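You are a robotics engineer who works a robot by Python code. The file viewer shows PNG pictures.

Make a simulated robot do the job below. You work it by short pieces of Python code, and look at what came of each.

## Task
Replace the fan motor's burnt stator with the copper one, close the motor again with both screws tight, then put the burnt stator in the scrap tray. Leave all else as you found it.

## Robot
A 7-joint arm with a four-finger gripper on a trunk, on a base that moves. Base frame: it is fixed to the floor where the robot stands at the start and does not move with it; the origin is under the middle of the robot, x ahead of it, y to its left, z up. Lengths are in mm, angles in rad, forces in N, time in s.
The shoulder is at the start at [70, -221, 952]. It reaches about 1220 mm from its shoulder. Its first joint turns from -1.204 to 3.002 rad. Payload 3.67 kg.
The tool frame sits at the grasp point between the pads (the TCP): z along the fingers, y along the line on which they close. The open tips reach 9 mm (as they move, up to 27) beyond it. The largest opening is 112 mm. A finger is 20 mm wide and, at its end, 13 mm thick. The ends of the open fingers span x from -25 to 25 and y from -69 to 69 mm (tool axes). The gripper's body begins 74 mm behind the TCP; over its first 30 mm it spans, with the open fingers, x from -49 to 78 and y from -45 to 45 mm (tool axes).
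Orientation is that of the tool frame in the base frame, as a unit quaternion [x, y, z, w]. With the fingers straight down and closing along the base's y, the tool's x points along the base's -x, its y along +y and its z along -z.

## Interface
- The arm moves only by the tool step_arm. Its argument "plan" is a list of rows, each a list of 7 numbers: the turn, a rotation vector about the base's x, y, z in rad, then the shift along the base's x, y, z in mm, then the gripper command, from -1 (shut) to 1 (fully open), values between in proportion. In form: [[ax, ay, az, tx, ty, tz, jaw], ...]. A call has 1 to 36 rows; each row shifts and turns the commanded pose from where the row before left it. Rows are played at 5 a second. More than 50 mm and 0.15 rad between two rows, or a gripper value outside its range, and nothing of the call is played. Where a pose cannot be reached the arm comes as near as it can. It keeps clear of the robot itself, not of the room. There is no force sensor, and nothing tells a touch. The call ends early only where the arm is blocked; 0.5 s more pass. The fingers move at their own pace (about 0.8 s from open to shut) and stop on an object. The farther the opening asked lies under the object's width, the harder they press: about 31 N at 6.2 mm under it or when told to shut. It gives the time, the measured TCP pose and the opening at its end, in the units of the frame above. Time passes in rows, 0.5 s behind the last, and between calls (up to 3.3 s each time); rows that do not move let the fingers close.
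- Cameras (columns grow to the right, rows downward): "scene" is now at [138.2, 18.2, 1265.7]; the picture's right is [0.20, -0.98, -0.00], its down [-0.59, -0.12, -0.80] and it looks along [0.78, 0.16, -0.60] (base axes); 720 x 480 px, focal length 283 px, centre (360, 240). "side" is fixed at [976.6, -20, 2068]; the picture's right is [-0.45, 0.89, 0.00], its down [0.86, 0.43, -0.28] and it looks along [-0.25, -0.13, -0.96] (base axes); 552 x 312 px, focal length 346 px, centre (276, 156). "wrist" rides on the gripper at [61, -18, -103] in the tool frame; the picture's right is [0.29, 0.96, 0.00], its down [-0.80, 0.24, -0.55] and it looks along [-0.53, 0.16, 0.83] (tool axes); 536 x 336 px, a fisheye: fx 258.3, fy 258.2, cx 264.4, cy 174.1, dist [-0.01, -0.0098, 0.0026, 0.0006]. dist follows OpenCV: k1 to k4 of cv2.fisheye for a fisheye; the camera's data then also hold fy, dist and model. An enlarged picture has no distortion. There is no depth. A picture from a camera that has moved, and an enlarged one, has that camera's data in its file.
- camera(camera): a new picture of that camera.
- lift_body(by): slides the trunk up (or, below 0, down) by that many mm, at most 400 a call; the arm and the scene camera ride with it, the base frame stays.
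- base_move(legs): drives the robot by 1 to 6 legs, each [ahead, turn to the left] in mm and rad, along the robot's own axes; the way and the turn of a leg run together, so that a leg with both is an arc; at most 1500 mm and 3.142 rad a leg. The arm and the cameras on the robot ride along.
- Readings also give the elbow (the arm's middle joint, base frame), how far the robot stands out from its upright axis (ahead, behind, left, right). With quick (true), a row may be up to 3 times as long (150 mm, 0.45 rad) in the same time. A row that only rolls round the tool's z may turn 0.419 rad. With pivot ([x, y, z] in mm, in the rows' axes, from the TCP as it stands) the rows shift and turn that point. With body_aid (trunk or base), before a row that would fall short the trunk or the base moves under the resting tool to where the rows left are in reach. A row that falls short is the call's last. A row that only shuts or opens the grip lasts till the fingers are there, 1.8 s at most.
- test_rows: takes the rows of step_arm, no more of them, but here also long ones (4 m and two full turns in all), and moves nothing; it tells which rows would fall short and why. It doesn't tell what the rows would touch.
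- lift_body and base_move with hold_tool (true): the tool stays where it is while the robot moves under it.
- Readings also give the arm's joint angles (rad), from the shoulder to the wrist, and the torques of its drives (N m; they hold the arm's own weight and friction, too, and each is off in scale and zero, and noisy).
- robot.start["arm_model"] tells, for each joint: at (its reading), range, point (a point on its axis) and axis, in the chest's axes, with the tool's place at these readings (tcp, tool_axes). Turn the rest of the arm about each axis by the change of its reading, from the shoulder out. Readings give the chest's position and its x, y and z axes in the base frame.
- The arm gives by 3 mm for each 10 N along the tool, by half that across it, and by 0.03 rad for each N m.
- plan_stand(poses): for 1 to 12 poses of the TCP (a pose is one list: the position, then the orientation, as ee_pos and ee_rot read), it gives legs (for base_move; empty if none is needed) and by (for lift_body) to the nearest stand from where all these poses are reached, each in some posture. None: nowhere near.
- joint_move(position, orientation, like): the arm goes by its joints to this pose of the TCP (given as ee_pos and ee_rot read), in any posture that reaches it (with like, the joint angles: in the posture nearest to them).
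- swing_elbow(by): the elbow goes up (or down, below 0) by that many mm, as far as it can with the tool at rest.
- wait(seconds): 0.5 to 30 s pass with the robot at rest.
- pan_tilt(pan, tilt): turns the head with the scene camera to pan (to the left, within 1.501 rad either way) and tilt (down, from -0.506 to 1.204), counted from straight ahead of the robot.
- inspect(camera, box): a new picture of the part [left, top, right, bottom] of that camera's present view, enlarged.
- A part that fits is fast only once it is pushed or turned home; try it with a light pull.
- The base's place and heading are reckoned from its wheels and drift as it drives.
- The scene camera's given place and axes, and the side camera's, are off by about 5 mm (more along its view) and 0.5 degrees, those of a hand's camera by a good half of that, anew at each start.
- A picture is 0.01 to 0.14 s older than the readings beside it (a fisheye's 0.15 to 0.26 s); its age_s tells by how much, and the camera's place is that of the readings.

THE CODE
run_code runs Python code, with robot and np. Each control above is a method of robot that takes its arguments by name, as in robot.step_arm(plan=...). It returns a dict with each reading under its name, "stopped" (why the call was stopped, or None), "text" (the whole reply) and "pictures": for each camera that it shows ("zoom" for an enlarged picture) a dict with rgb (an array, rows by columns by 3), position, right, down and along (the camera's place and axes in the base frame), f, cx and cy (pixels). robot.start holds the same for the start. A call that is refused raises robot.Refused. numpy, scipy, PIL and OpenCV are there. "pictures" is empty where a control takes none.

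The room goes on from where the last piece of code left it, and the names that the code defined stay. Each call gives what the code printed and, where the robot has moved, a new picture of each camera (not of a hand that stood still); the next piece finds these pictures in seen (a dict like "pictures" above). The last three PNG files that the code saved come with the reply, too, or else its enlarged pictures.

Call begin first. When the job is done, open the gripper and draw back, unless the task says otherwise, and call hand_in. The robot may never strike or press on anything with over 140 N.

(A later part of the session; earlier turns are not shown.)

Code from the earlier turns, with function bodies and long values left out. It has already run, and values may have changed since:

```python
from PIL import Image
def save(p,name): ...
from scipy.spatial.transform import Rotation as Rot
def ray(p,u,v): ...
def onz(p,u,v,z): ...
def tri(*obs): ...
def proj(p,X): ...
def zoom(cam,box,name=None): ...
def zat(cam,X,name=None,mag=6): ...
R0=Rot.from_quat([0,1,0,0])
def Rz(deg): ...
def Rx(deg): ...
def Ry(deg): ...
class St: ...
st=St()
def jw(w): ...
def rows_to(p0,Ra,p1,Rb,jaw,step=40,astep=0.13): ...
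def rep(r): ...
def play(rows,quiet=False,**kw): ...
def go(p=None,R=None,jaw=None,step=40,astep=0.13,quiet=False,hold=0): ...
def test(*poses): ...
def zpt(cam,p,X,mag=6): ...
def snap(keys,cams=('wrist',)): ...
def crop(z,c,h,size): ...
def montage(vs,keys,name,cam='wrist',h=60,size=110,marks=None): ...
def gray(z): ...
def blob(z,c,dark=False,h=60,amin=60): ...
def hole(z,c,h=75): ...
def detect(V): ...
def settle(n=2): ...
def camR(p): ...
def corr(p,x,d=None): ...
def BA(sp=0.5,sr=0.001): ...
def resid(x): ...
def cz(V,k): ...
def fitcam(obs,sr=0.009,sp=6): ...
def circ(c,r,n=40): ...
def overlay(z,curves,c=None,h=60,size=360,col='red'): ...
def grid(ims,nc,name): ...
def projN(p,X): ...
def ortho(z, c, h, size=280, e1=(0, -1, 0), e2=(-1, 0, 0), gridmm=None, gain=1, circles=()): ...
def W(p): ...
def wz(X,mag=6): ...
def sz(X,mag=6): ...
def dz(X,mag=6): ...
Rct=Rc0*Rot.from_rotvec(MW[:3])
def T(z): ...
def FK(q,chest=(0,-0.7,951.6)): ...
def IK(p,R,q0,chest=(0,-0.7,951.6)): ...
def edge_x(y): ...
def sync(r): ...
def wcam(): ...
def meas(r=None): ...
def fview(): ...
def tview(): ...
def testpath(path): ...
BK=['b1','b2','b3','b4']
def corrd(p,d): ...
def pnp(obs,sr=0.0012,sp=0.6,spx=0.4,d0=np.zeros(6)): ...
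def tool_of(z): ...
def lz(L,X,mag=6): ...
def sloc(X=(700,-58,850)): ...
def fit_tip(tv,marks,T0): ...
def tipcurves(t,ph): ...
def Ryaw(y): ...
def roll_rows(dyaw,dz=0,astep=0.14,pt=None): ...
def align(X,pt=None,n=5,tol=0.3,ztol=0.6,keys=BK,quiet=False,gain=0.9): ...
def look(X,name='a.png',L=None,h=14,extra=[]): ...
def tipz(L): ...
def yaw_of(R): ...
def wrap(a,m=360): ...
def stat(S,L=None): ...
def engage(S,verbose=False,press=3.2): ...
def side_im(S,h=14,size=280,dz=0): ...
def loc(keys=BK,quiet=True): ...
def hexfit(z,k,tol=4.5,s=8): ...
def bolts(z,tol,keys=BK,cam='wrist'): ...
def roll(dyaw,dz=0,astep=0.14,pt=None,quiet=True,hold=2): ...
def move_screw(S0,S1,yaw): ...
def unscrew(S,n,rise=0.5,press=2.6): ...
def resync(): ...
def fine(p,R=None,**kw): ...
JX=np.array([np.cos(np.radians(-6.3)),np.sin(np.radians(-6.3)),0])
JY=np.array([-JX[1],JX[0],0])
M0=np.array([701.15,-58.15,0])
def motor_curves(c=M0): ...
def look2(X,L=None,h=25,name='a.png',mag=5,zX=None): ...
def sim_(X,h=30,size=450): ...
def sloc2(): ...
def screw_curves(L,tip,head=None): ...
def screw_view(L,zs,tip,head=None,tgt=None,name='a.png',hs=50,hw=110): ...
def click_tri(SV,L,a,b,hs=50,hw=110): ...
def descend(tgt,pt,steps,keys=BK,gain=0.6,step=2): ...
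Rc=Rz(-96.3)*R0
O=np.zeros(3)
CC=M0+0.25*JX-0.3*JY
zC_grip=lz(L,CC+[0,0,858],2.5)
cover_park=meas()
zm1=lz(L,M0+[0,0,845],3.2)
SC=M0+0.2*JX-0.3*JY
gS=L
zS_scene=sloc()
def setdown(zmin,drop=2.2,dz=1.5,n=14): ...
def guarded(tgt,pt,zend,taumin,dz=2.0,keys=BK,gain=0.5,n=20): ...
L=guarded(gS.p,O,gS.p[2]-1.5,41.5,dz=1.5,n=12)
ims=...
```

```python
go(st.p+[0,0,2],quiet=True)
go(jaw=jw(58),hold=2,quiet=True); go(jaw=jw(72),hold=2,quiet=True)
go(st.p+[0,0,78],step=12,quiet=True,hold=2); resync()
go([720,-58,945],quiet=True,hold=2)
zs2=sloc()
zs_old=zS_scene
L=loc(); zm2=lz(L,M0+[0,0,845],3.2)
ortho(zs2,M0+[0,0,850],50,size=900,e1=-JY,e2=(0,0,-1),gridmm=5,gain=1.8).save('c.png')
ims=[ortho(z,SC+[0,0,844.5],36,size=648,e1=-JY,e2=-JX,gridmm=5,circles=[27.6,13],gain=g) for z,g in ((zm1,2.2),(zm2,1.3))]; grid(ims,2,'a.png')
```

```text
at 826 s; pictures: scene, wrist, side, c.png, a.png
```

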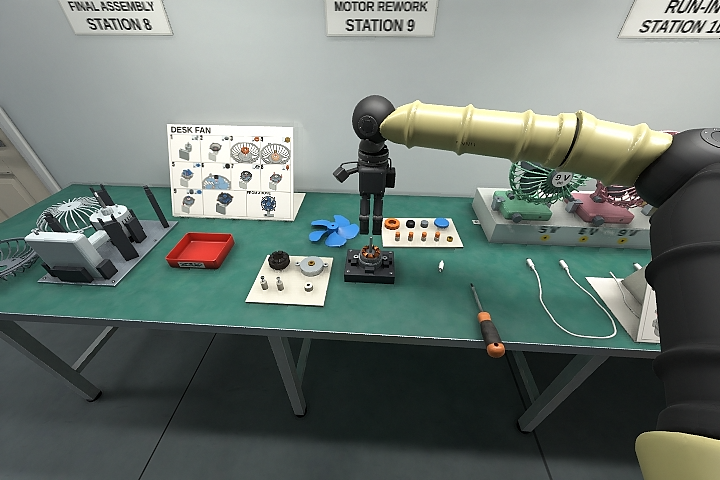

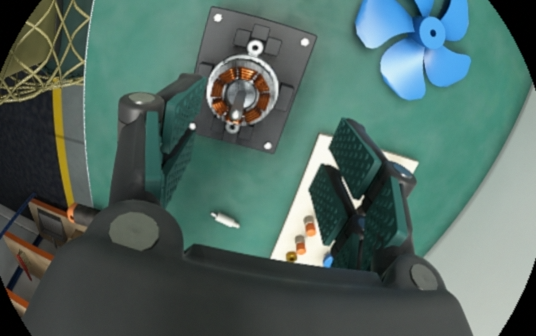

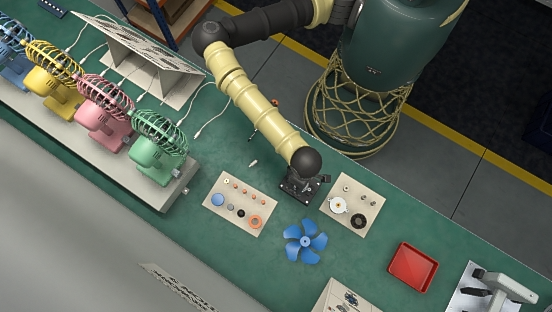

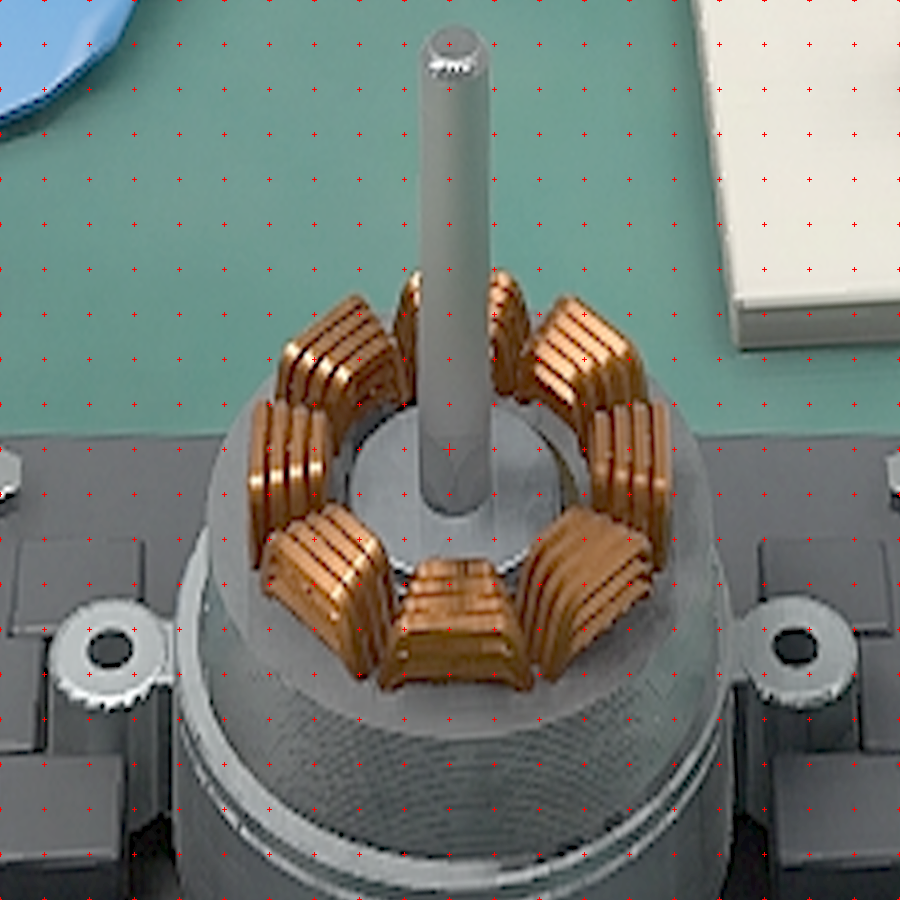

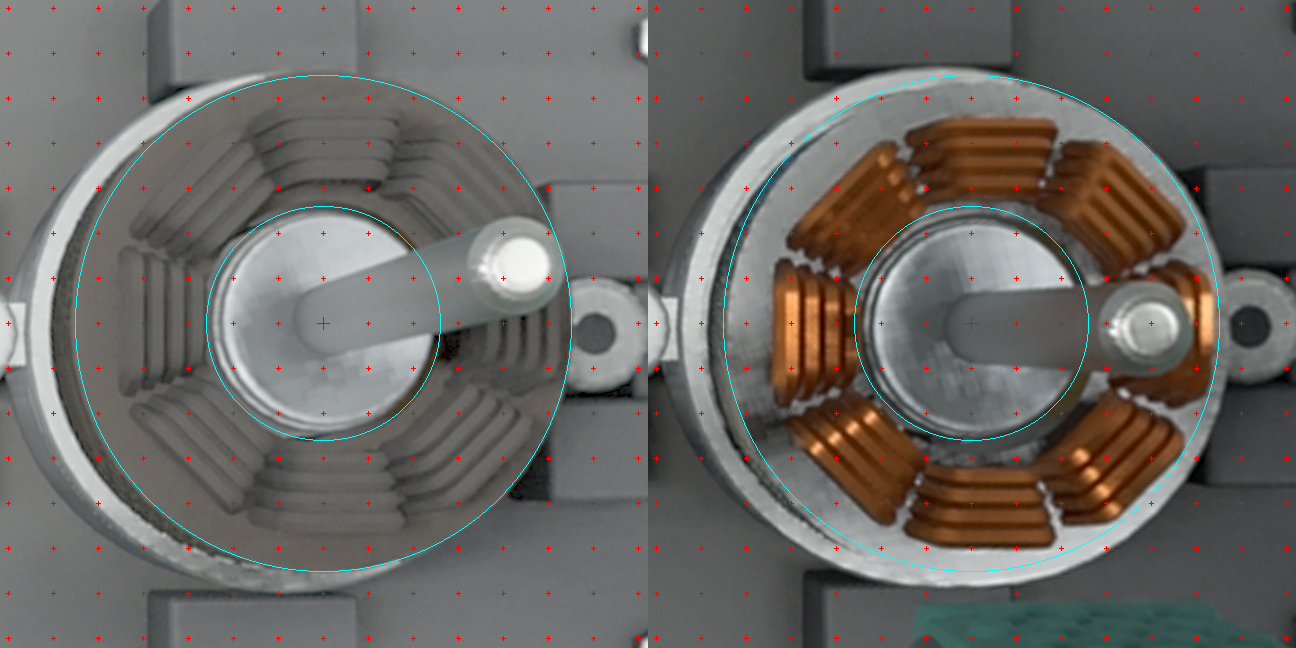

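```python
al=Rct.apply([0,0,1]); ax_=np.cross(al,[0,0,1]); Rl=Rot.from_rotvec(ax_/np.linalg.norm(ax_)*np.arccos(al[2]))
def top_view(X,h=940,R=None,mag=3.6,jaw=1):
    R=(R or Rc)*Rl
    go(np.array([X[0],X[1],h]),R,jaw=jaw,step=25,quiet=True,hold=3)
    L=loc(quiet=False); return L,lz(L,X,mag)
L,zt=top_view(M0+[0,0,835]); print(zt['position'])
ims=[ortho(zt,M0+[0,0,zz],48,size=768,e1=-JY,e2=-JX,gridmm=4,circles=cc,gain=1.3).crop((0,104,768,664)) for zz,cc in ((844.3,[27.6,13]),(828.5,[31,38]))]
grid(ims,2,'a.png')
zt6=lz(L,M0+[0,0,894],6); ortho(zt6,M0+[0,0,894.5],8,size=400,e1=-JY,e2=-JX,gridmm=1,circles=[4]).save('b.png')
```

```text
loc [699.51 -58.1  941.34] ['b1', 'b2', 'b3', 'b4'] res 0.27 d [ 0.02  0.01 -0.02] [-0.08  0.34  0.83] ee [700.3, -58.2, 940.5]
[ 700.64  -64.27 1060.42]
at 828 s; pictures: scene, wrist, side, a.png, b.png
```

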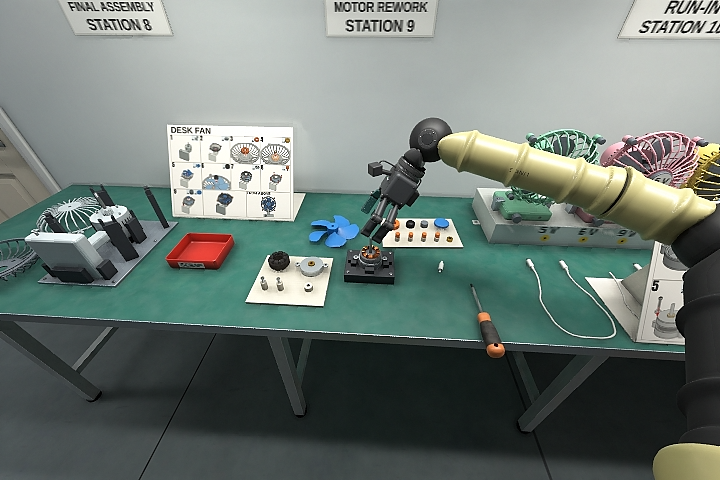

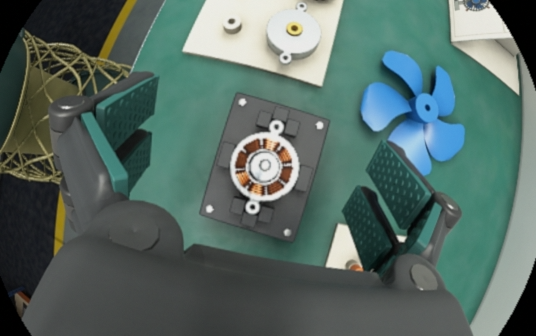

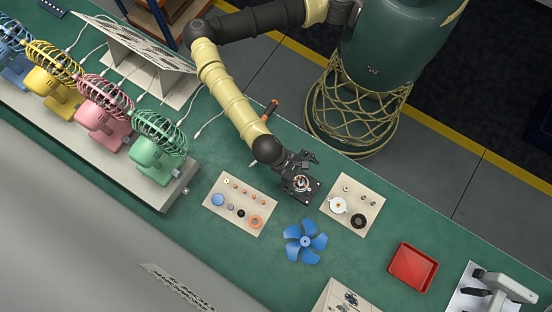

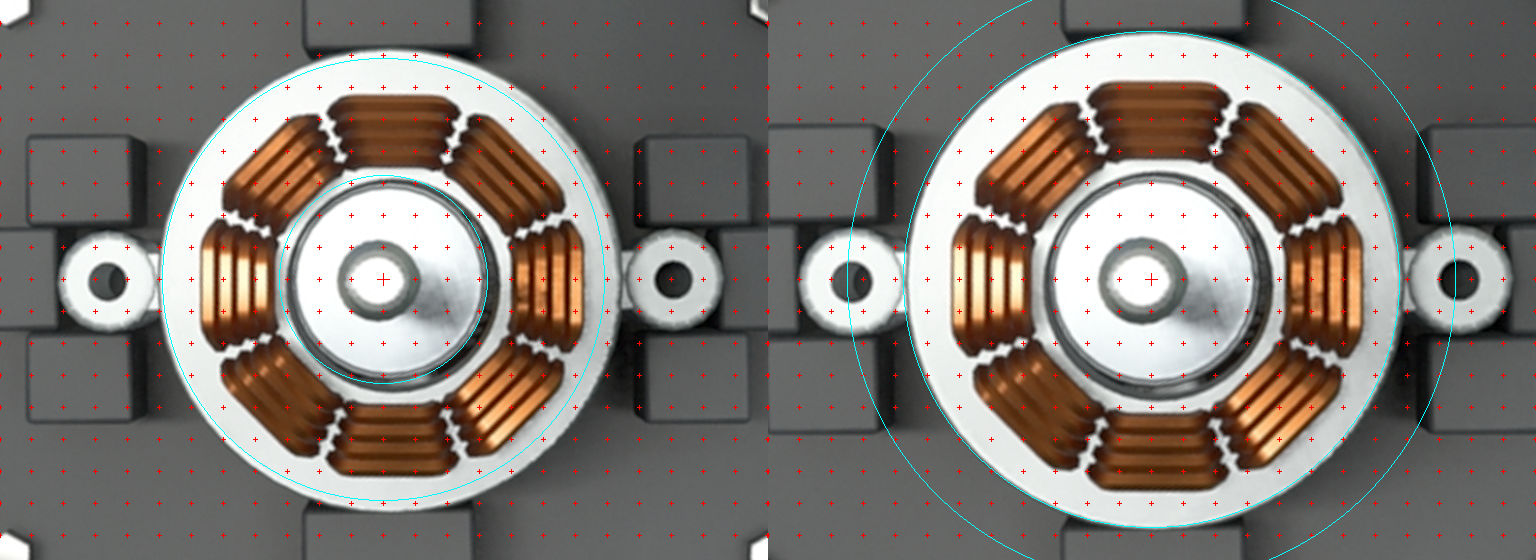

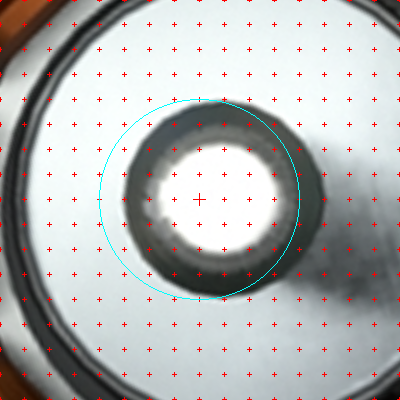

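```python
HC=M0-0.15*JX-0.35*JY; S1=M0-0.8*JX-1.3*JY
go(S1+[0,0,935],Rc,jaw=jw(72),step=25,quiet=True,hold=1)
L=descend(S1+[0,0,859],O,[35,27,10],gain=0.8,step=8)
L=align(S1+[0,0,859.3],pt=O,n=4,tol=0.6,ztol=0.8,gain=0.6)
r=go(jaw=jw(59),hold=1,quiet=True); r=go(jaw=jw(47),hold=3); L=loc(quiet=False)
def stator_in_hand(L):
    z=lz(L,SC+[0,0,845],2.6); zt=L.p[2]-844.4
    return ortho(z,HC+[0,0,844.4],35,size=700,e1=-JY,e2=-JX,gridmm=5,circles=[27.55,13.3],gain=1.3)
stator_in_hand(L).save('a.png'); g2=L; print(L.p-HC)
```

```text
cmd -35 moved -35.6 pt-tgt [-0.33 -0.28 40.8 ] n 4 w 71.5 tau [42.16 -3.29 20.6  -4.32]
 cmd -27 moved -24.8 pt-tgt [ 0.25  0.2  16.03] n 4 w 71.5 tau [42.31 -2.49 20.89 -4.14]
 cmd -10 moved -8.8 pt-tgt [-0.39 -0.49  7.23] n 3 w 71.5 tau [43.84 -2.39 21.31 -3.74]
  align 0 [ 0.39  0.49 -6.93] ['b1', 'b2', 'b4'] tilt [ 0.25 -0.11]
  align 1 [0.12 0.07 1.59] ['b1', 'b2', 'b3', 'b4'] tilt [ 0.3  -0.13]
  align 2 [-0.06 -0.7   0.38] ['b1', 'b2', 'b3', 'b4'] tilt [ 0.32 -0.09]
  align 3 [ 0.87 -0.35 -0.57] ['b1', 'b2', 'b4'] tilt [ 0.28 -0.05]
  align 4 [ 0.67  0.01 -0.18] ['b1', 'b2', 'b3', 'b4'] tilt [ 0.35 -0.02]
t 837.9 pos [699.8 -59.  858.7] err [-2.41  0.07 -0.98] rerr(deg) [ 0.07 -0.25  0.14] w 54.4 stop None
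   q [ 1.81  0.63  1.4   1.87  1.74  1.48 -0.24] tau [42.29 -2.16 19.79 -2.76  0.3   0.39  0.15]
loc [700.12 -59.86 859.54] ['b1', 'b2', 'b4'] res 0.11 d [-0.03 -0.01 -0.04] [ 0.72  0.97 -1.06] ee [699.8, -59.0, 858.7]
[ -0.84  -1.38 859.54]
at 838 s; pictures: scene, wrist, side, a.png
```

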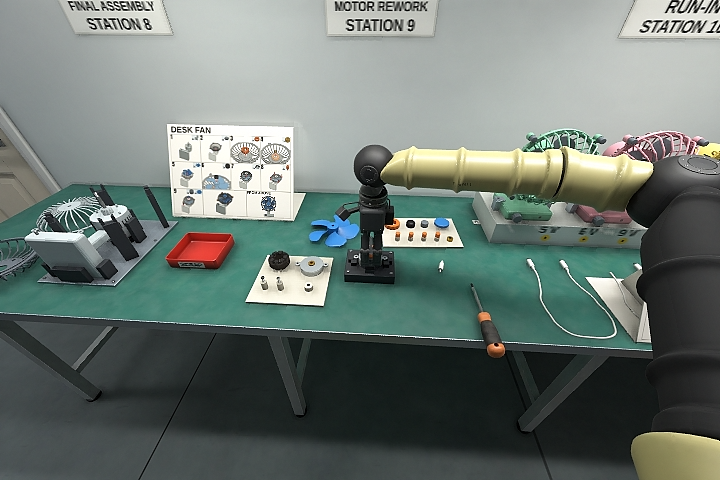

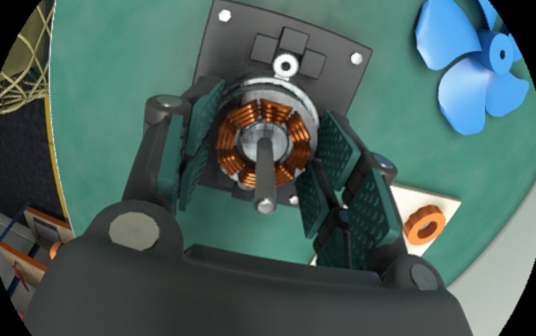

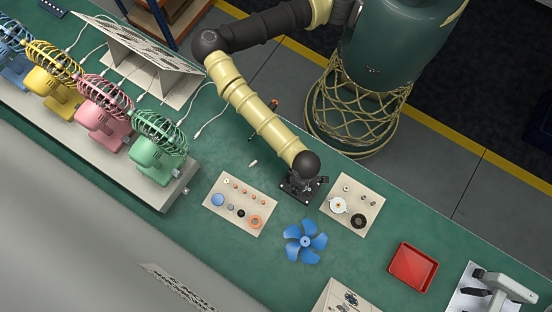

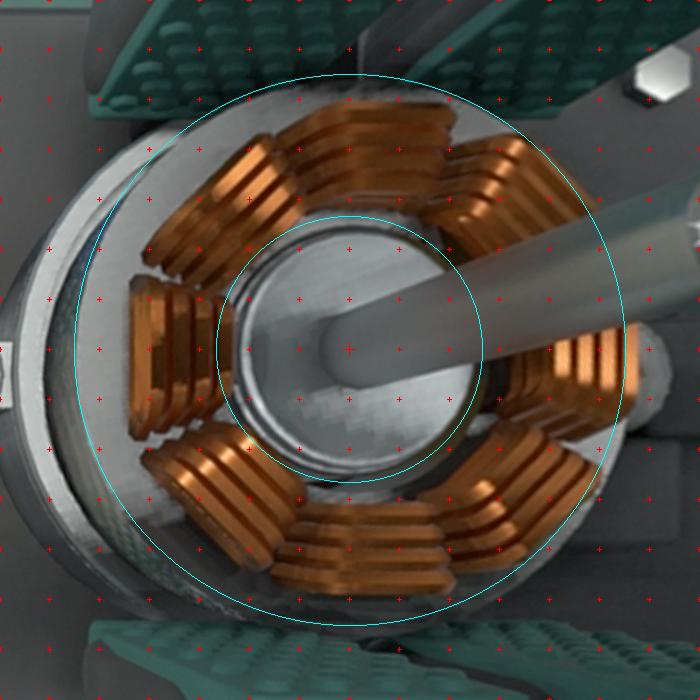

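```python
tg=HC+[-0.1,-0.45,g2.p[2]]
go(st.p+[0.8,0.9,3],quiet=True,hold=1)
for i in range(10):
    L=loc(); e=tg-L.p; print(e,st.last['joint torques'][0])
    if np.hypot(*e[:2])<0.35 and e[2]>-0.6: break
    go(st.p+[0.5*e[0],0.5*e[1],-0.9 if e[2]<-0.5 else 0],quiet=True,hold=1)
go(jaw=jw(60),hold=2,quiet=True); go(jaw=jw(72),hold=2,quiet=True)
go(st.p+[0,0,80],step=12,quiet=True,hold=1); resync()
L,zt=top_view(M0+[0,0,835])
ims=[ortho(zt,M0+[0,0,zz],48,size=768,e1=-JY,e2=-JX,gridmm=4,circles=cc,gain=1.0).crop((0,104,768,664)) for zz,cc in ((844.3,[27.6,13]),(828.5,[31,38]))]
grid(ims,2,'a.png')
zt6=lz(L,M0+[0,0,894],6); ortho(zt6,M0+[0,0,894.5],8,size=400,e1=-JY,e2=-JX,gridmm=1,circles=[4]).save('b.png')
ortho(sloc(),M0+[0,0,850],50,size=900,e1=-JY,e2=(0,0,-1),gridmm=5,gain=1.8).crop((0,250,900,900)).save('c.png')
```

```text
[ 0.47  0.99 -0.22] 45.37
[ 0.43  0.5  -1.59] 45.53
[-0.13  0.04 -2.22] 45.0
[-0.46 -0.14 -0.95] 45.11
[-0.69  0.16 -0.05] 44.98
[-0.93 -0.41 -0.02] 44.42
[-0.06 -0.15 -0.11] 44.27
loc [701.68 -59.12 938.39] ['b1', 'b2', 'b3', 'b4'] res 0.32 d [-0.02 -0.01  0.06] [ 0.17 -0.01  0.19] ee [701.6, -57.0, 938.6]
at 848 s; pictures: scene, wrist, side, a.png, b.png, c.png
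```

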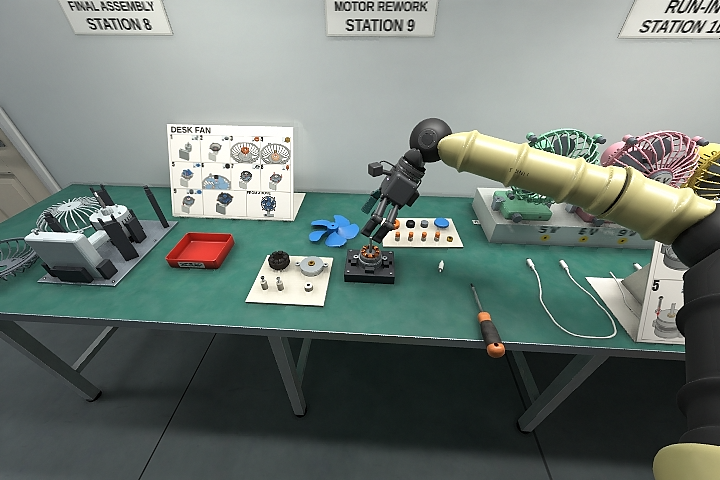

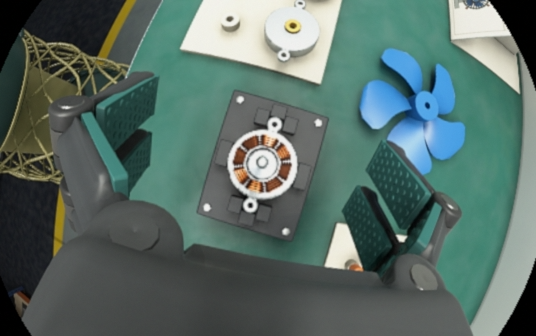

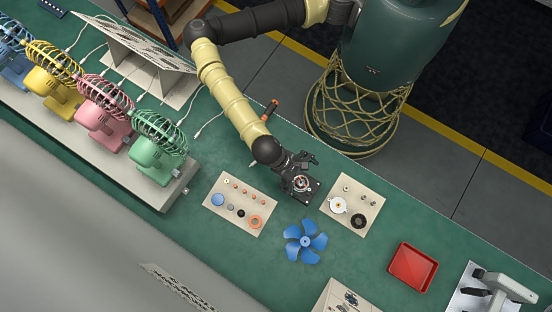

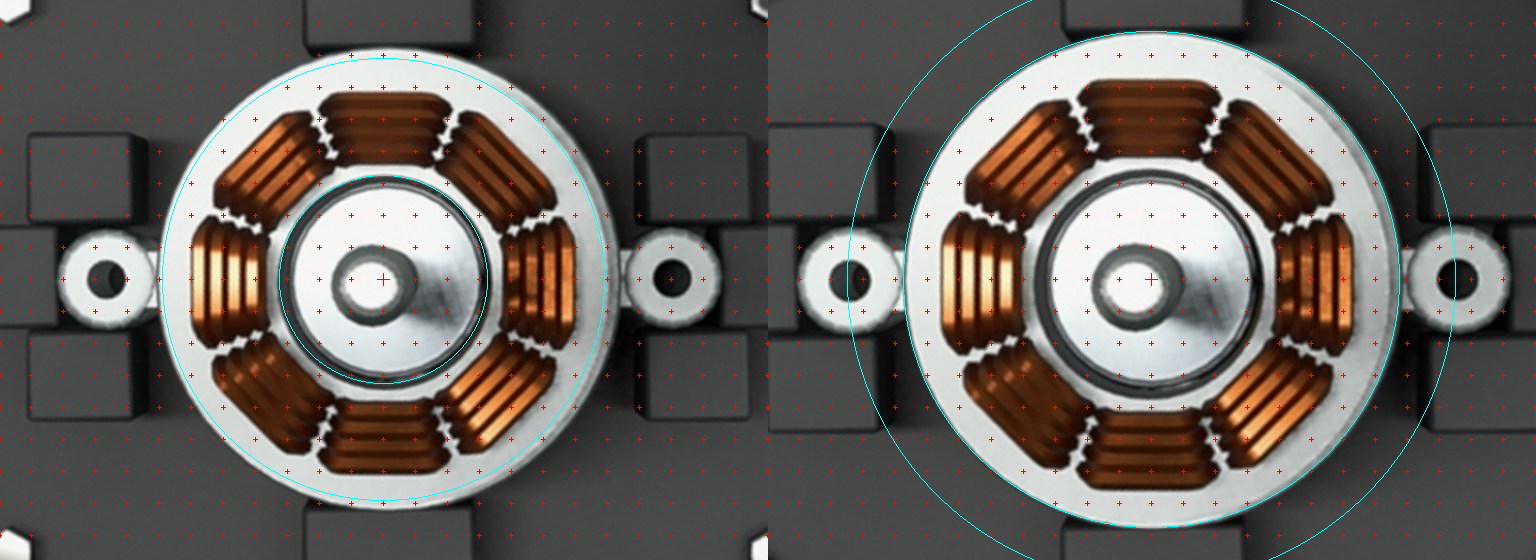

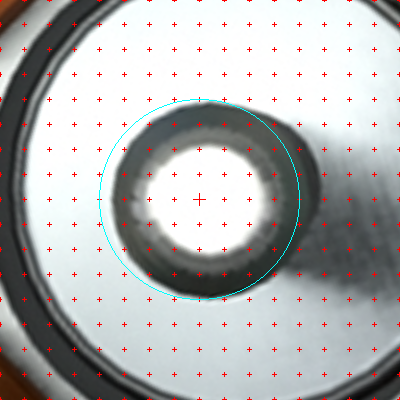

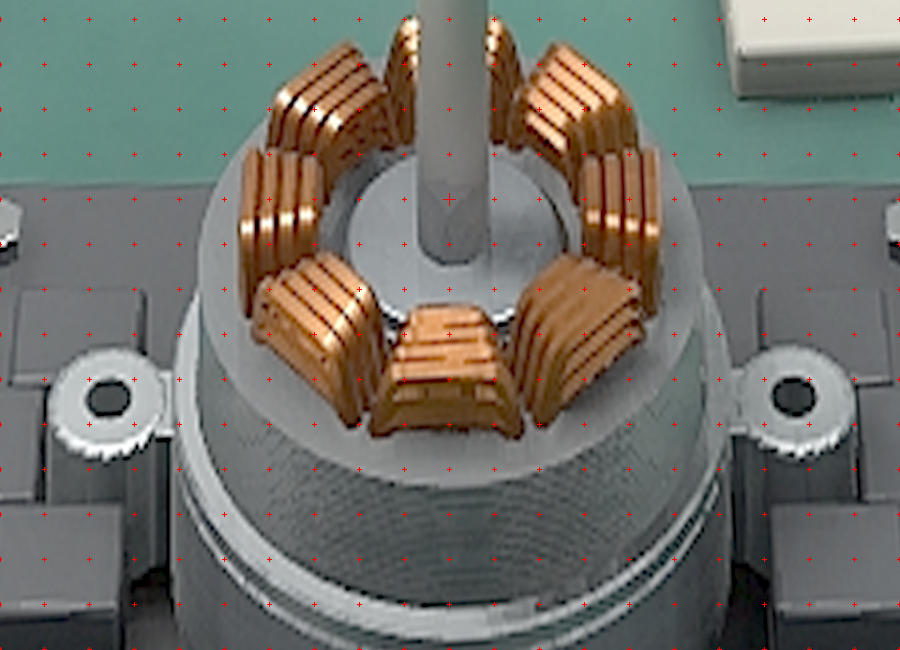

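```python
LL=M0+37.8*JY+[0,0,828.5]; LR=M0-38.3*JY+0.05*JX+[0,0,828.5]; HC=M0-0.25*JY-0.05*JX
go([705,20,945],Rc,jaw=jw(76),step=25,quiet=True)
cp=cover_park[0]
go(cp+[0,0,50],step=25,quiet=True,hold=1); fine(cp+[0,0,45],Rc,n=1)
go(st.p+[0,0,-38],step=8,quiet=True,hold=1); fine(cp+[0,0,6],Rc,n=2)
m=meas()[0]
zn=T(zoom('wrist',[161,40,367,246]))
ims=[ortho(T(zC_grip),[0,0,12.7],48,size=672,e1=(0,1,0),e2=(-1,0,0),gridmm=4,circles=[30.6],gain=1.2),ortho(zn,[0,0,m[2]-805.7],48,size=672,e1=(0,1,0),e2=(-1,0,0),gridmm=4,circles=[30.6],gain=1.2)]
grid(ims,2,'a.png')
```

```text
fine: at [708.23  96.35 863.09] err [ 1.74 -0.75 -0.34] cmd-off [-0.61 -1.88  1.97] rerr [-0.16  0.23  0.1 ] w 75.5
fine: at [707.33  97.28 824.73] err [0.84 0.18 0.3 ] cmd-off [ 1.77  2.12 -0.18] rerr [-0.13  0.16  0.16] w 75.5
at 856 s; pictures: scene, wrist, side, a.png
```

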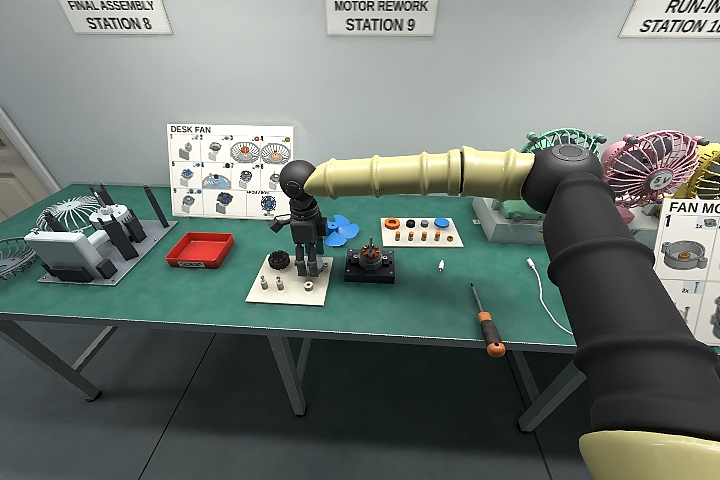

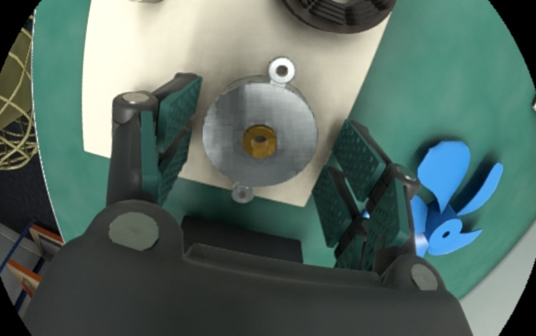

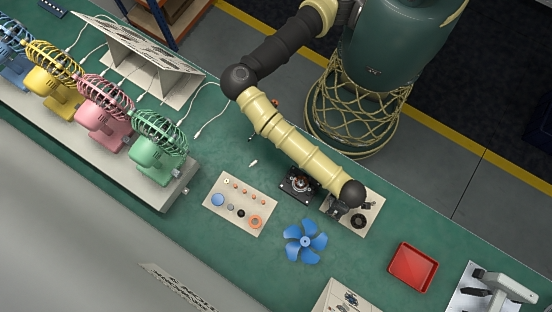

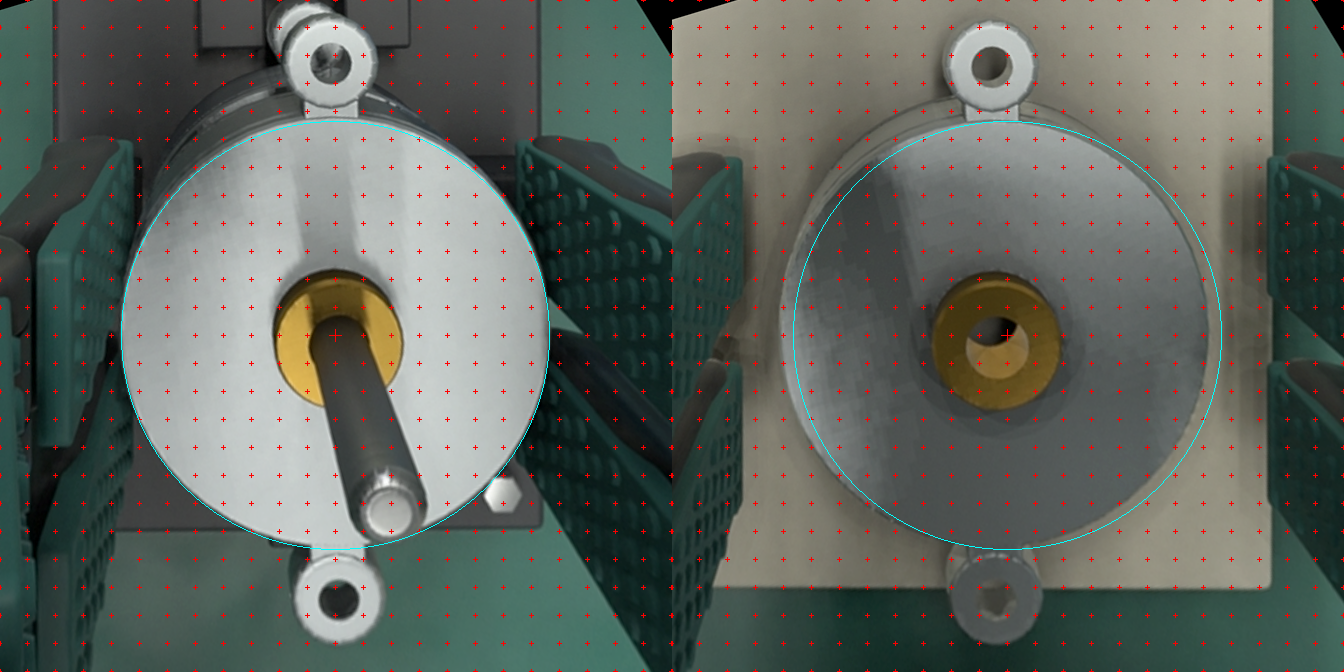

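```python
tg=m+Rc.apply([0,-1.9,0]); tg[2]=818.4
go(st.p+tg-m,step=3,quiet=True,hold=1); fine(tg,Rc,n=1)
r=go(jaw=jw(65),hold=1,quiet=True); r=go(jaw=jw(54),hold=3); print(meas()[0])
go(st.p+[0,0,12],step=3,quiet=True); go(st.p+[0,0,120],step=15,quiet=True,hold=1); resync()
go(HC+[0,0,948],Rc,step=20,quiet=True,hold=2)
zn=T(zoom('wrist',[161,40,367,246]))
ortho(zn,[0,0,12.7],48,size=960,e1=(0,1,0),e2=(-1,0,0),gridmm=4,circles=[30.6],gain=1.2).save('a.png')
L=loc(quiet=False)
```

```text
fine: at [706.68  97.52 818.4 ] err [ 1.23  0.03 -0.  ] cmd-off [-0.32 -0.12  0.5 ] rerr [-0.09  0.2   0.14] w 75.5
t 859.6 pos [705.4  96.6 819.3] err [-0.66 -0.9   0.9 ] rerr(deg) [-0.14 -0.02  0.17] w 59.8 stop None
   q [ 1.77  0.33  1.38  1.71  1.74  1.42 -0.12] tau [46.67  0.43 20.66 -4.11 -0.38  0.02  0.08]
[705.59  96.93 819.83]
loc [701.35 -59.58 946.45] ['b1', 'b2'] res 0.07 d [ 0.01 -0.03 -0.02] [1.   0.69 1.09] ee [701.1, -59.6, 946.3]
at 866 s; pictures: scene, wrist, side, a.png
```

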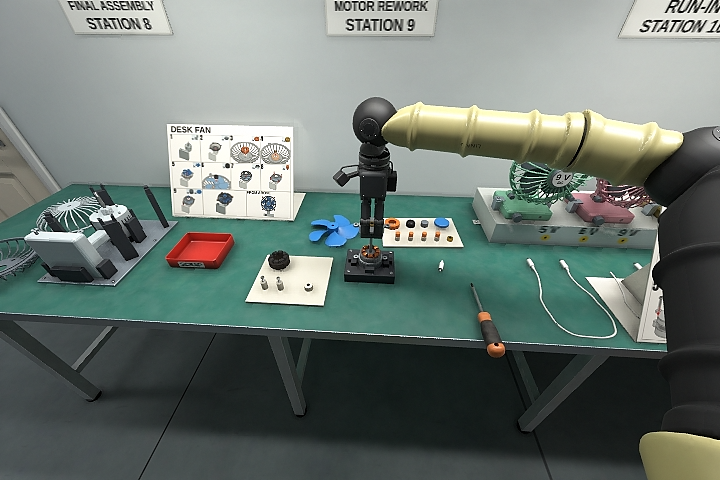

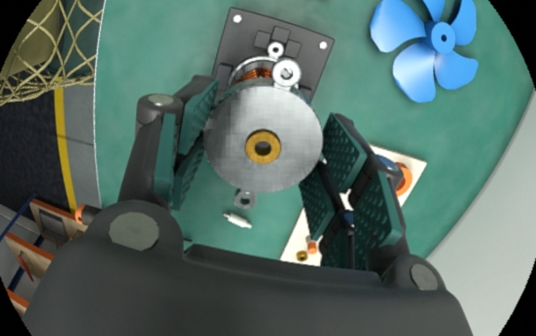

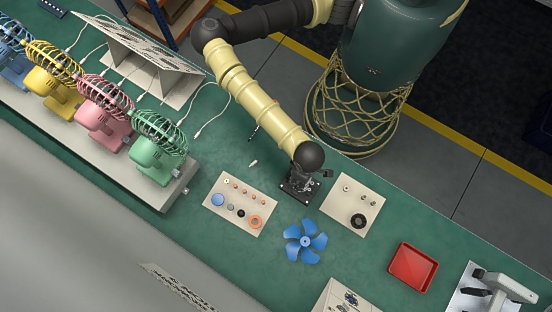

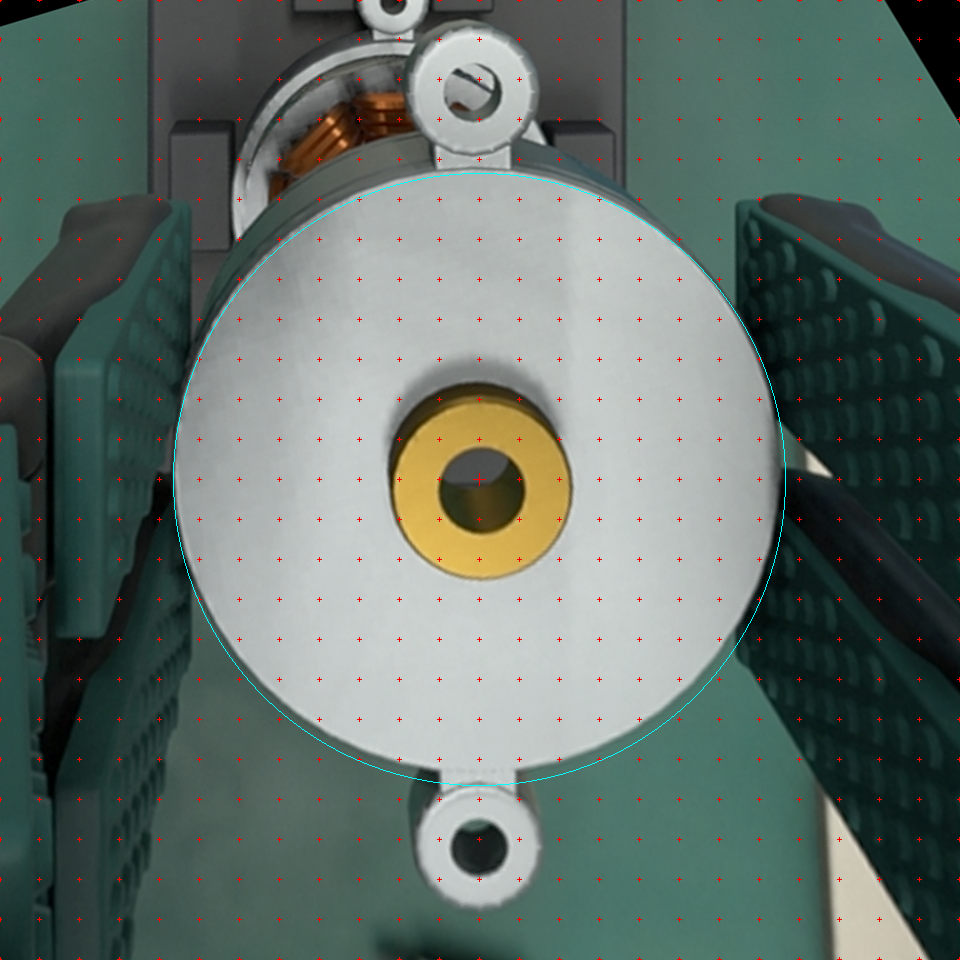

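```python
CPt=np.array([0.58,-0.26,0]); Rc2=Rz(-96.8)*R0
def fix_rot(R,L=None):
    L=L or loc(); e=(R*L.R.inv()).as_rotvec(); print('rot err',np.degrees(e)); go(R=Rot.from_rotvec(0.8*e)*st.R,quiet=True,hold=1)
fix_rot(Rc2)
tg=M0-0.35*JY+[0,0,871.5]
L=descend(tg,CPt,[14,8],gain=0.7,step=4)
print('yaw',yaw_of(L.R))
L=align(tg+[0,0,49],pt=CPt,n=4,tol=0.4,ztol=1.5,gain=0.6)
L=guarded(tg,CPt,871.5+35,41.3,dz=1.8,gain=0.45)
print('yaw',yaw_of(L.R))
ims=[sim_(CC+[0,0,870],h=55,size=536),Image.fromarray(lz(L,SC+[0,0,890],3)['rgb']).point(lambda v:int(255*(v/255)**0.8))]; grid(ims,2,'a.png')
```

```text
rot err [-0.02  0.23 -0.57]
 cmd -14 moved -11.3 pt-tgt [ 0.3  -0.08 63.59] n 2 w 59.8 tau [43.51 -3.09 21.05 -5.35]
 cmd -8 moved -7.8 pt-tgt [ 0.45  0.77 55.82] n 2 w 59.8 tau [43.1  -3.82 21.11 -5.33]
yaw -96.7182412530837
  align 0 [-0.45 -0.77 -6.82] ['b1', 'b2'] tilt [ 0.25 -0.05]
  align 1 [-0.98  0.1  -0.36] ['b1', 'b2'] tilt [0.2  0.02]
  align 2 [ 0.09  0.07 -0.54] ['b1', 'b2'] tilt [ 0.21 -0.05]
 pt-tgt [-0.49 -0.73 47.67] n 2 w 59.8 tau [43.   -3.98 21.27 -5.27 -0.3  -0.05  0.16]
 pt-tgt [-0.03  0.44 46.61] n 2 w 59.8 tau [42.84 -2.81 21.59 -4.77 -0.22 -0.16  0.06]
 pt-tgt [-0.52  0.16 45.05] n 2 w 59.8 tau [43.58 -3.63 21.3  -5.25 -0.23 -0.04  0.05]
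 pt-tgt [ 0.06  0.4  42.62] n 2 w 59.8 tau [42.76 -2.75 21.45 -4.46 -0.32 -0.11  0.11]
 pt-tgt [ 0.42  0.27 41.67] n 2 w 59.8 tau [43.19 -2.87 21.22 -4.73 -0.3  -0.16  0.15]
 pt-tgt [-0.31 -0.11 39.51] n 2 w 59.8 tau [43.07 -3.27 21.49 -5.32 -0.14  0.03  0.03]
 pt-tgt [-0.92 -0.34 38.01] n 2 w 59.8 tau [42.85 -2.91 21.47 -5.11 -0.09 -0.06  0.08]
 pt-tgt [-0.65 -0.7  36.24] n 2 w 59.8 tau [43.52 -3.13 21.27 -4.96 -0.3  -0.15  0.12]
 pt-tgt [-0.25 -0.4  34.79] n 2 w 59.8 tau [43.45 -3.   21.16 -4.93 -0.32 -0.04  0.14]
yaw -96.73884870770212
at 876 s; pictures: scene, wrist, side, a.png
```

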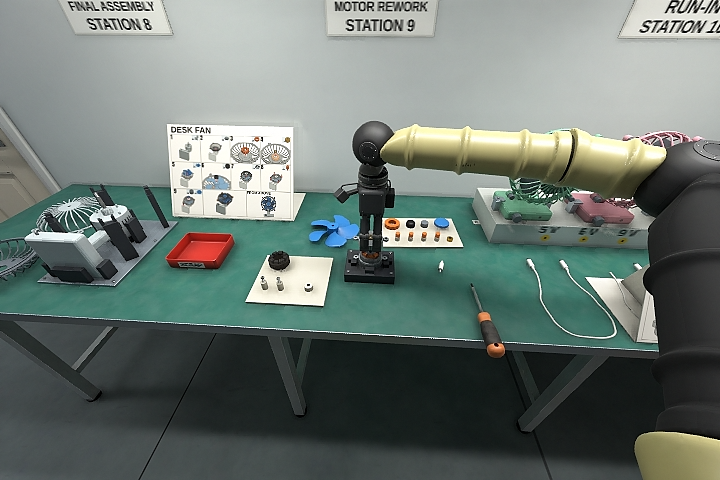

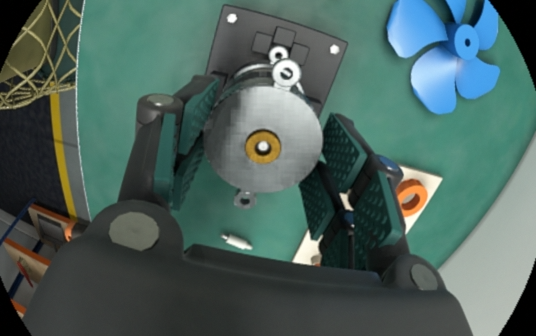

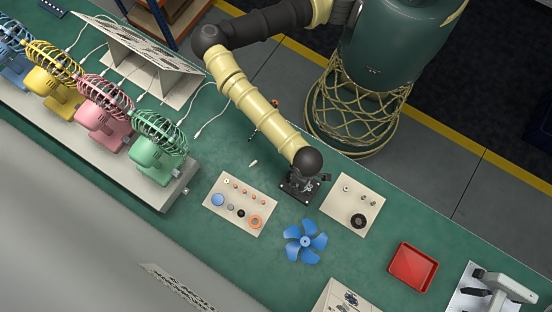

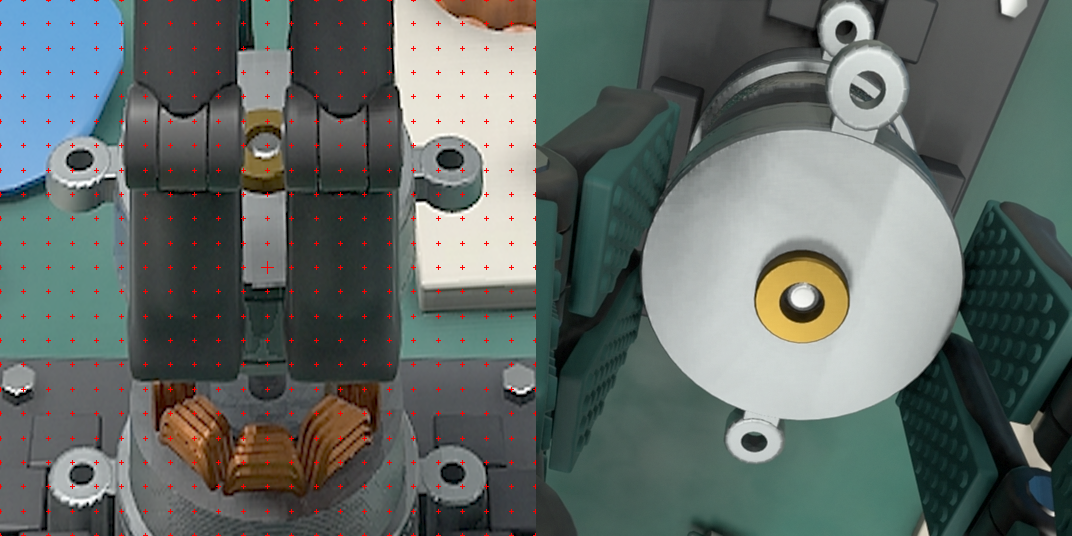

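```python
tg=HC+[0,0,871.5]
L=guarded(tg,CPt,871.5+9,41.3,dz=4,gain=0.45)
if st.last['joint torques'][0]>41.3: L=guarded(tg,CPt,871.5-2,41.3,dz=1.5,gain=0.45)
print('yaw',yaw_of(L.R))
ims=[sim_(CC+[0,0,850],h=50,size=700),ortho(lz(L,LL,4),LL*[1,1,0]+[0,0,858.2],15,size=700,e1=-JY,e2=-JX,gridmm=2,circles=[2.85])]; grid(ims,2,'a.png')
```

```text
pt-tgt [-0.16  1.03 30.39] n 2 w 59.8 tau [42.67 -2.62 21.24 -4.93 -0.11 -0.16  0.05]
 pt-tgt [ 0.7   1.03 27.63] n 2 w 59.8 tau [43.46 -2.69 21.36 -4.72 -0.2   0.    0.11]
 pt-tgt [ 0.04 -0.79 23.75] n 2 w 59.8 tau [43.19 -3.55 21.47 -4.52 -0.29 -0.13  0.11]
 pt-tgt [-0.56 -0.31 19.67] n 2 w 59.8 tau [43.29 -3.35 21.15 -4.68 -0.21 -0.03  0.07]
 pt-tgt [ 0.63 -0.05 15.46] n 2 w 59.8 tau [42.69 -3.73 21.05 -4.81 -0.29 -0.21  0.06]
 pt-tgt [ 0.32  0.22 11.97] n 2 w 59.8 tau [43.22 -2.8  21.4  -4.66 -0.25 -0.05  0.06]
 pt-tgt [ 0.1  -0.41  8.79] n 2 w 59.8 tau [43.38 -3.04 20.93 -4.6  -0.3  -0.05  0.12]
 pt-tgt [0.28 0.91 6.59] n 2 w 59.8 tau [43.72 -2.78 21.74 -4.52 -0.15 -0.14  0.07]
 pt-tgt [-0.15 -0.23  5.35] n 2 w 59.8 tau [43.09 -3.05 21.55 -4.67 -0.3  -0.11  0.11]
 pt-tgt [-0.03 -0.87  3.96] n 2 w 59.8 tau [42.56 -2.89 21.25 -4.57 -0.17 -0.04  0.08]
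 pt-tgt [-0.75 -0.49  1.78] n 3 w 59.8 tau [43.07 -3.29 21.47 -4.83 -0.23  0.05  0.07]
 pt-tgt [0.37 0.19 1.05] n 3 w 59.8 tau [41.15 -3.9  20.14 -4.32 -0.18 -0.3   0.08]
 touch
yaw -96.71094240612389
at 887 s; pictures: scene, wrist, side, a.png
```

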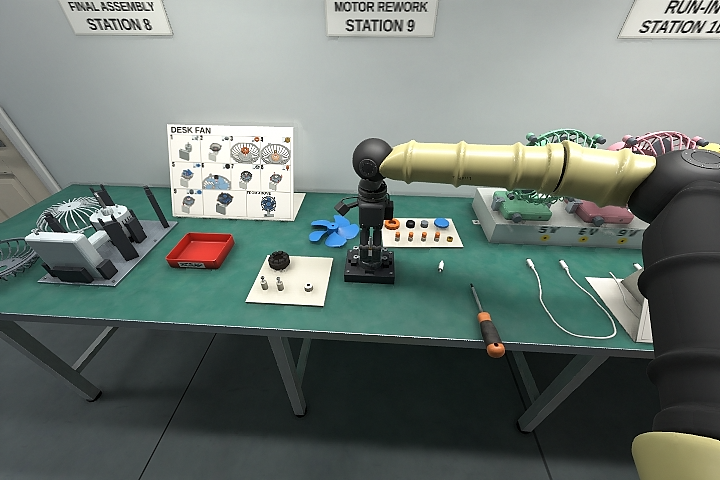

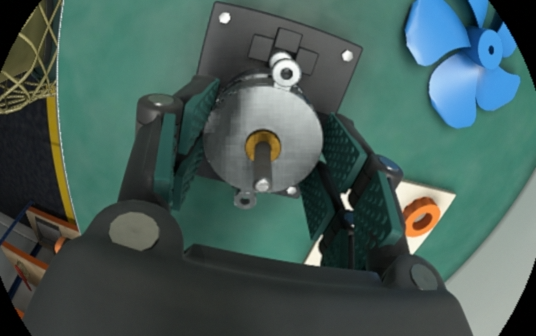

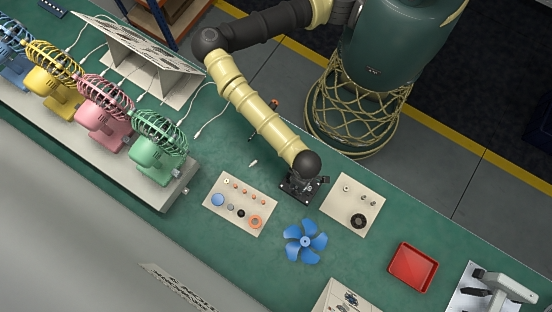

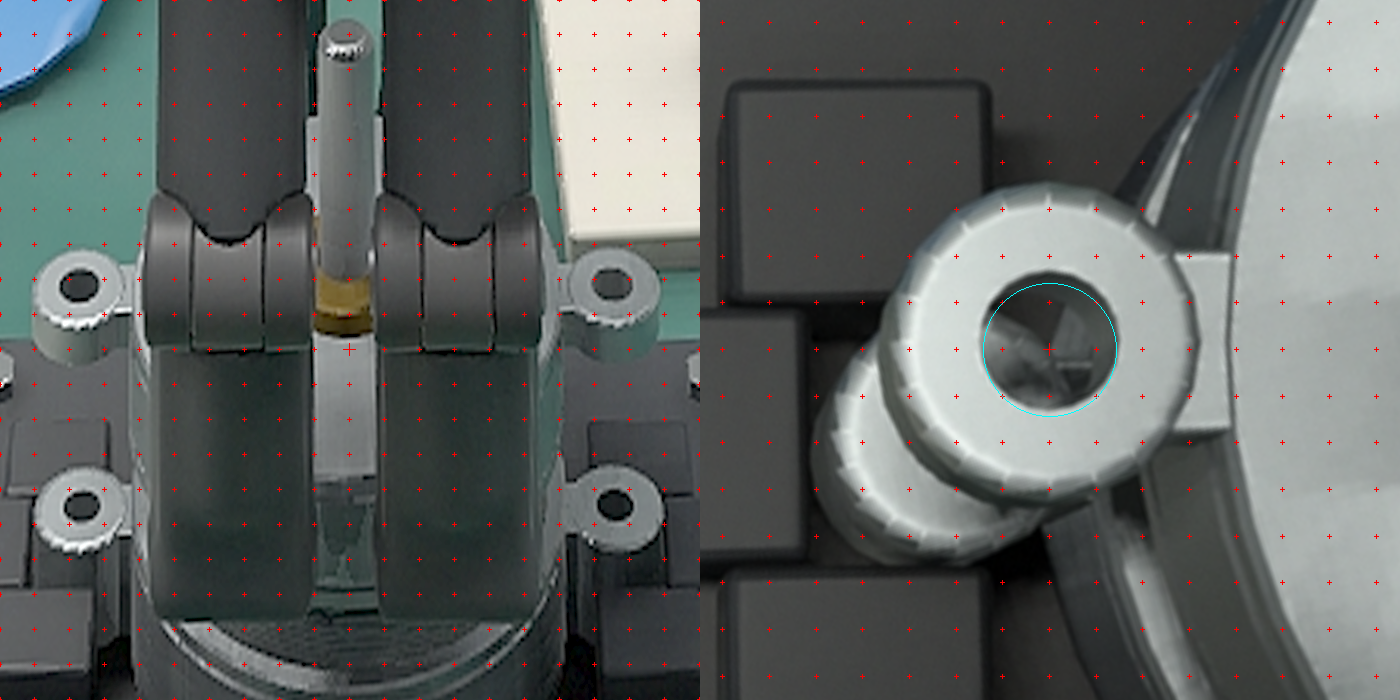

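```python
r=go(st.p+[-0.3,-0.2,-2.0],hold=2); L=loc(); print(L.p+L.R.apply(CPt)-tg)
go(st.p+[0,0,2.0],quiet=True)
go(jaw=jw(64),hold=2,quiet=True); go(jaw=jw(78),hold=2,quiet=True)
go(st.p+[0,0,68],step=12,quiet=True,hold=1); resync()
zs=sloc(); ortho(zs,M0+[0,0,850],50,size=900,e1=-JY,e2=(0,0,-1),gridmm=5,gain=1.5).crop((0,100,900,900)).save('c.png')
ims=[]
for X in (LL,LR):
    L,zt=top_view(X+[0,5.5,0],h=935,mag=6); zt=lz(L,X+[0,0,20],6); print(zt['position']-X)
    ims+= [ortho(zt,X*[1,1,0]+[0,0,858.2],8,size=400,e1=-JY,e2=-JX,gridmm=1,circles=[2.85],gain=1.5),ortho(zt,X,8,size=400,e1=-JY,e2=-JX,gridmm=1,circles=[2.4],gain=1.5)]
grid(ims,4,'a.png')
```

```text
t 887.5 pos [700.4 -58.3 872.8] err [-0.65 -0.65  3.22] rerr(deg) [ 0.09 -0.27  0.11] w 59.8 stop None
   q [ 1.83  0.62  1.4   1.86  1.77  1.49 -0.24] tau [39.19 -3.37 17.75 -3.52 -0.44 -0.27  0.11]
[0.39 0.45 0.81]
loc [705.21 -15.71 936.28] ['b1', 'b2'] res 0.04 d [0.01 0.   0.02] [ 0.6   0.15 -0.25] ee [705.9, -16.1, 935.9]
[  0.99  -1.88 226.82]
loc [698.98 -91.84 934.65] ['b1', 'b2', 'b3', 'b4'] res 0.13 d [ 0.02 -0.02  0.03] [ 0.54  0.86 -0.58] ee [698.3, -91.9, 936.1]
[  3.23  -2.42 225.19]
at 895 s; pictures: scene, wrist, side, c.png, a.png
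```

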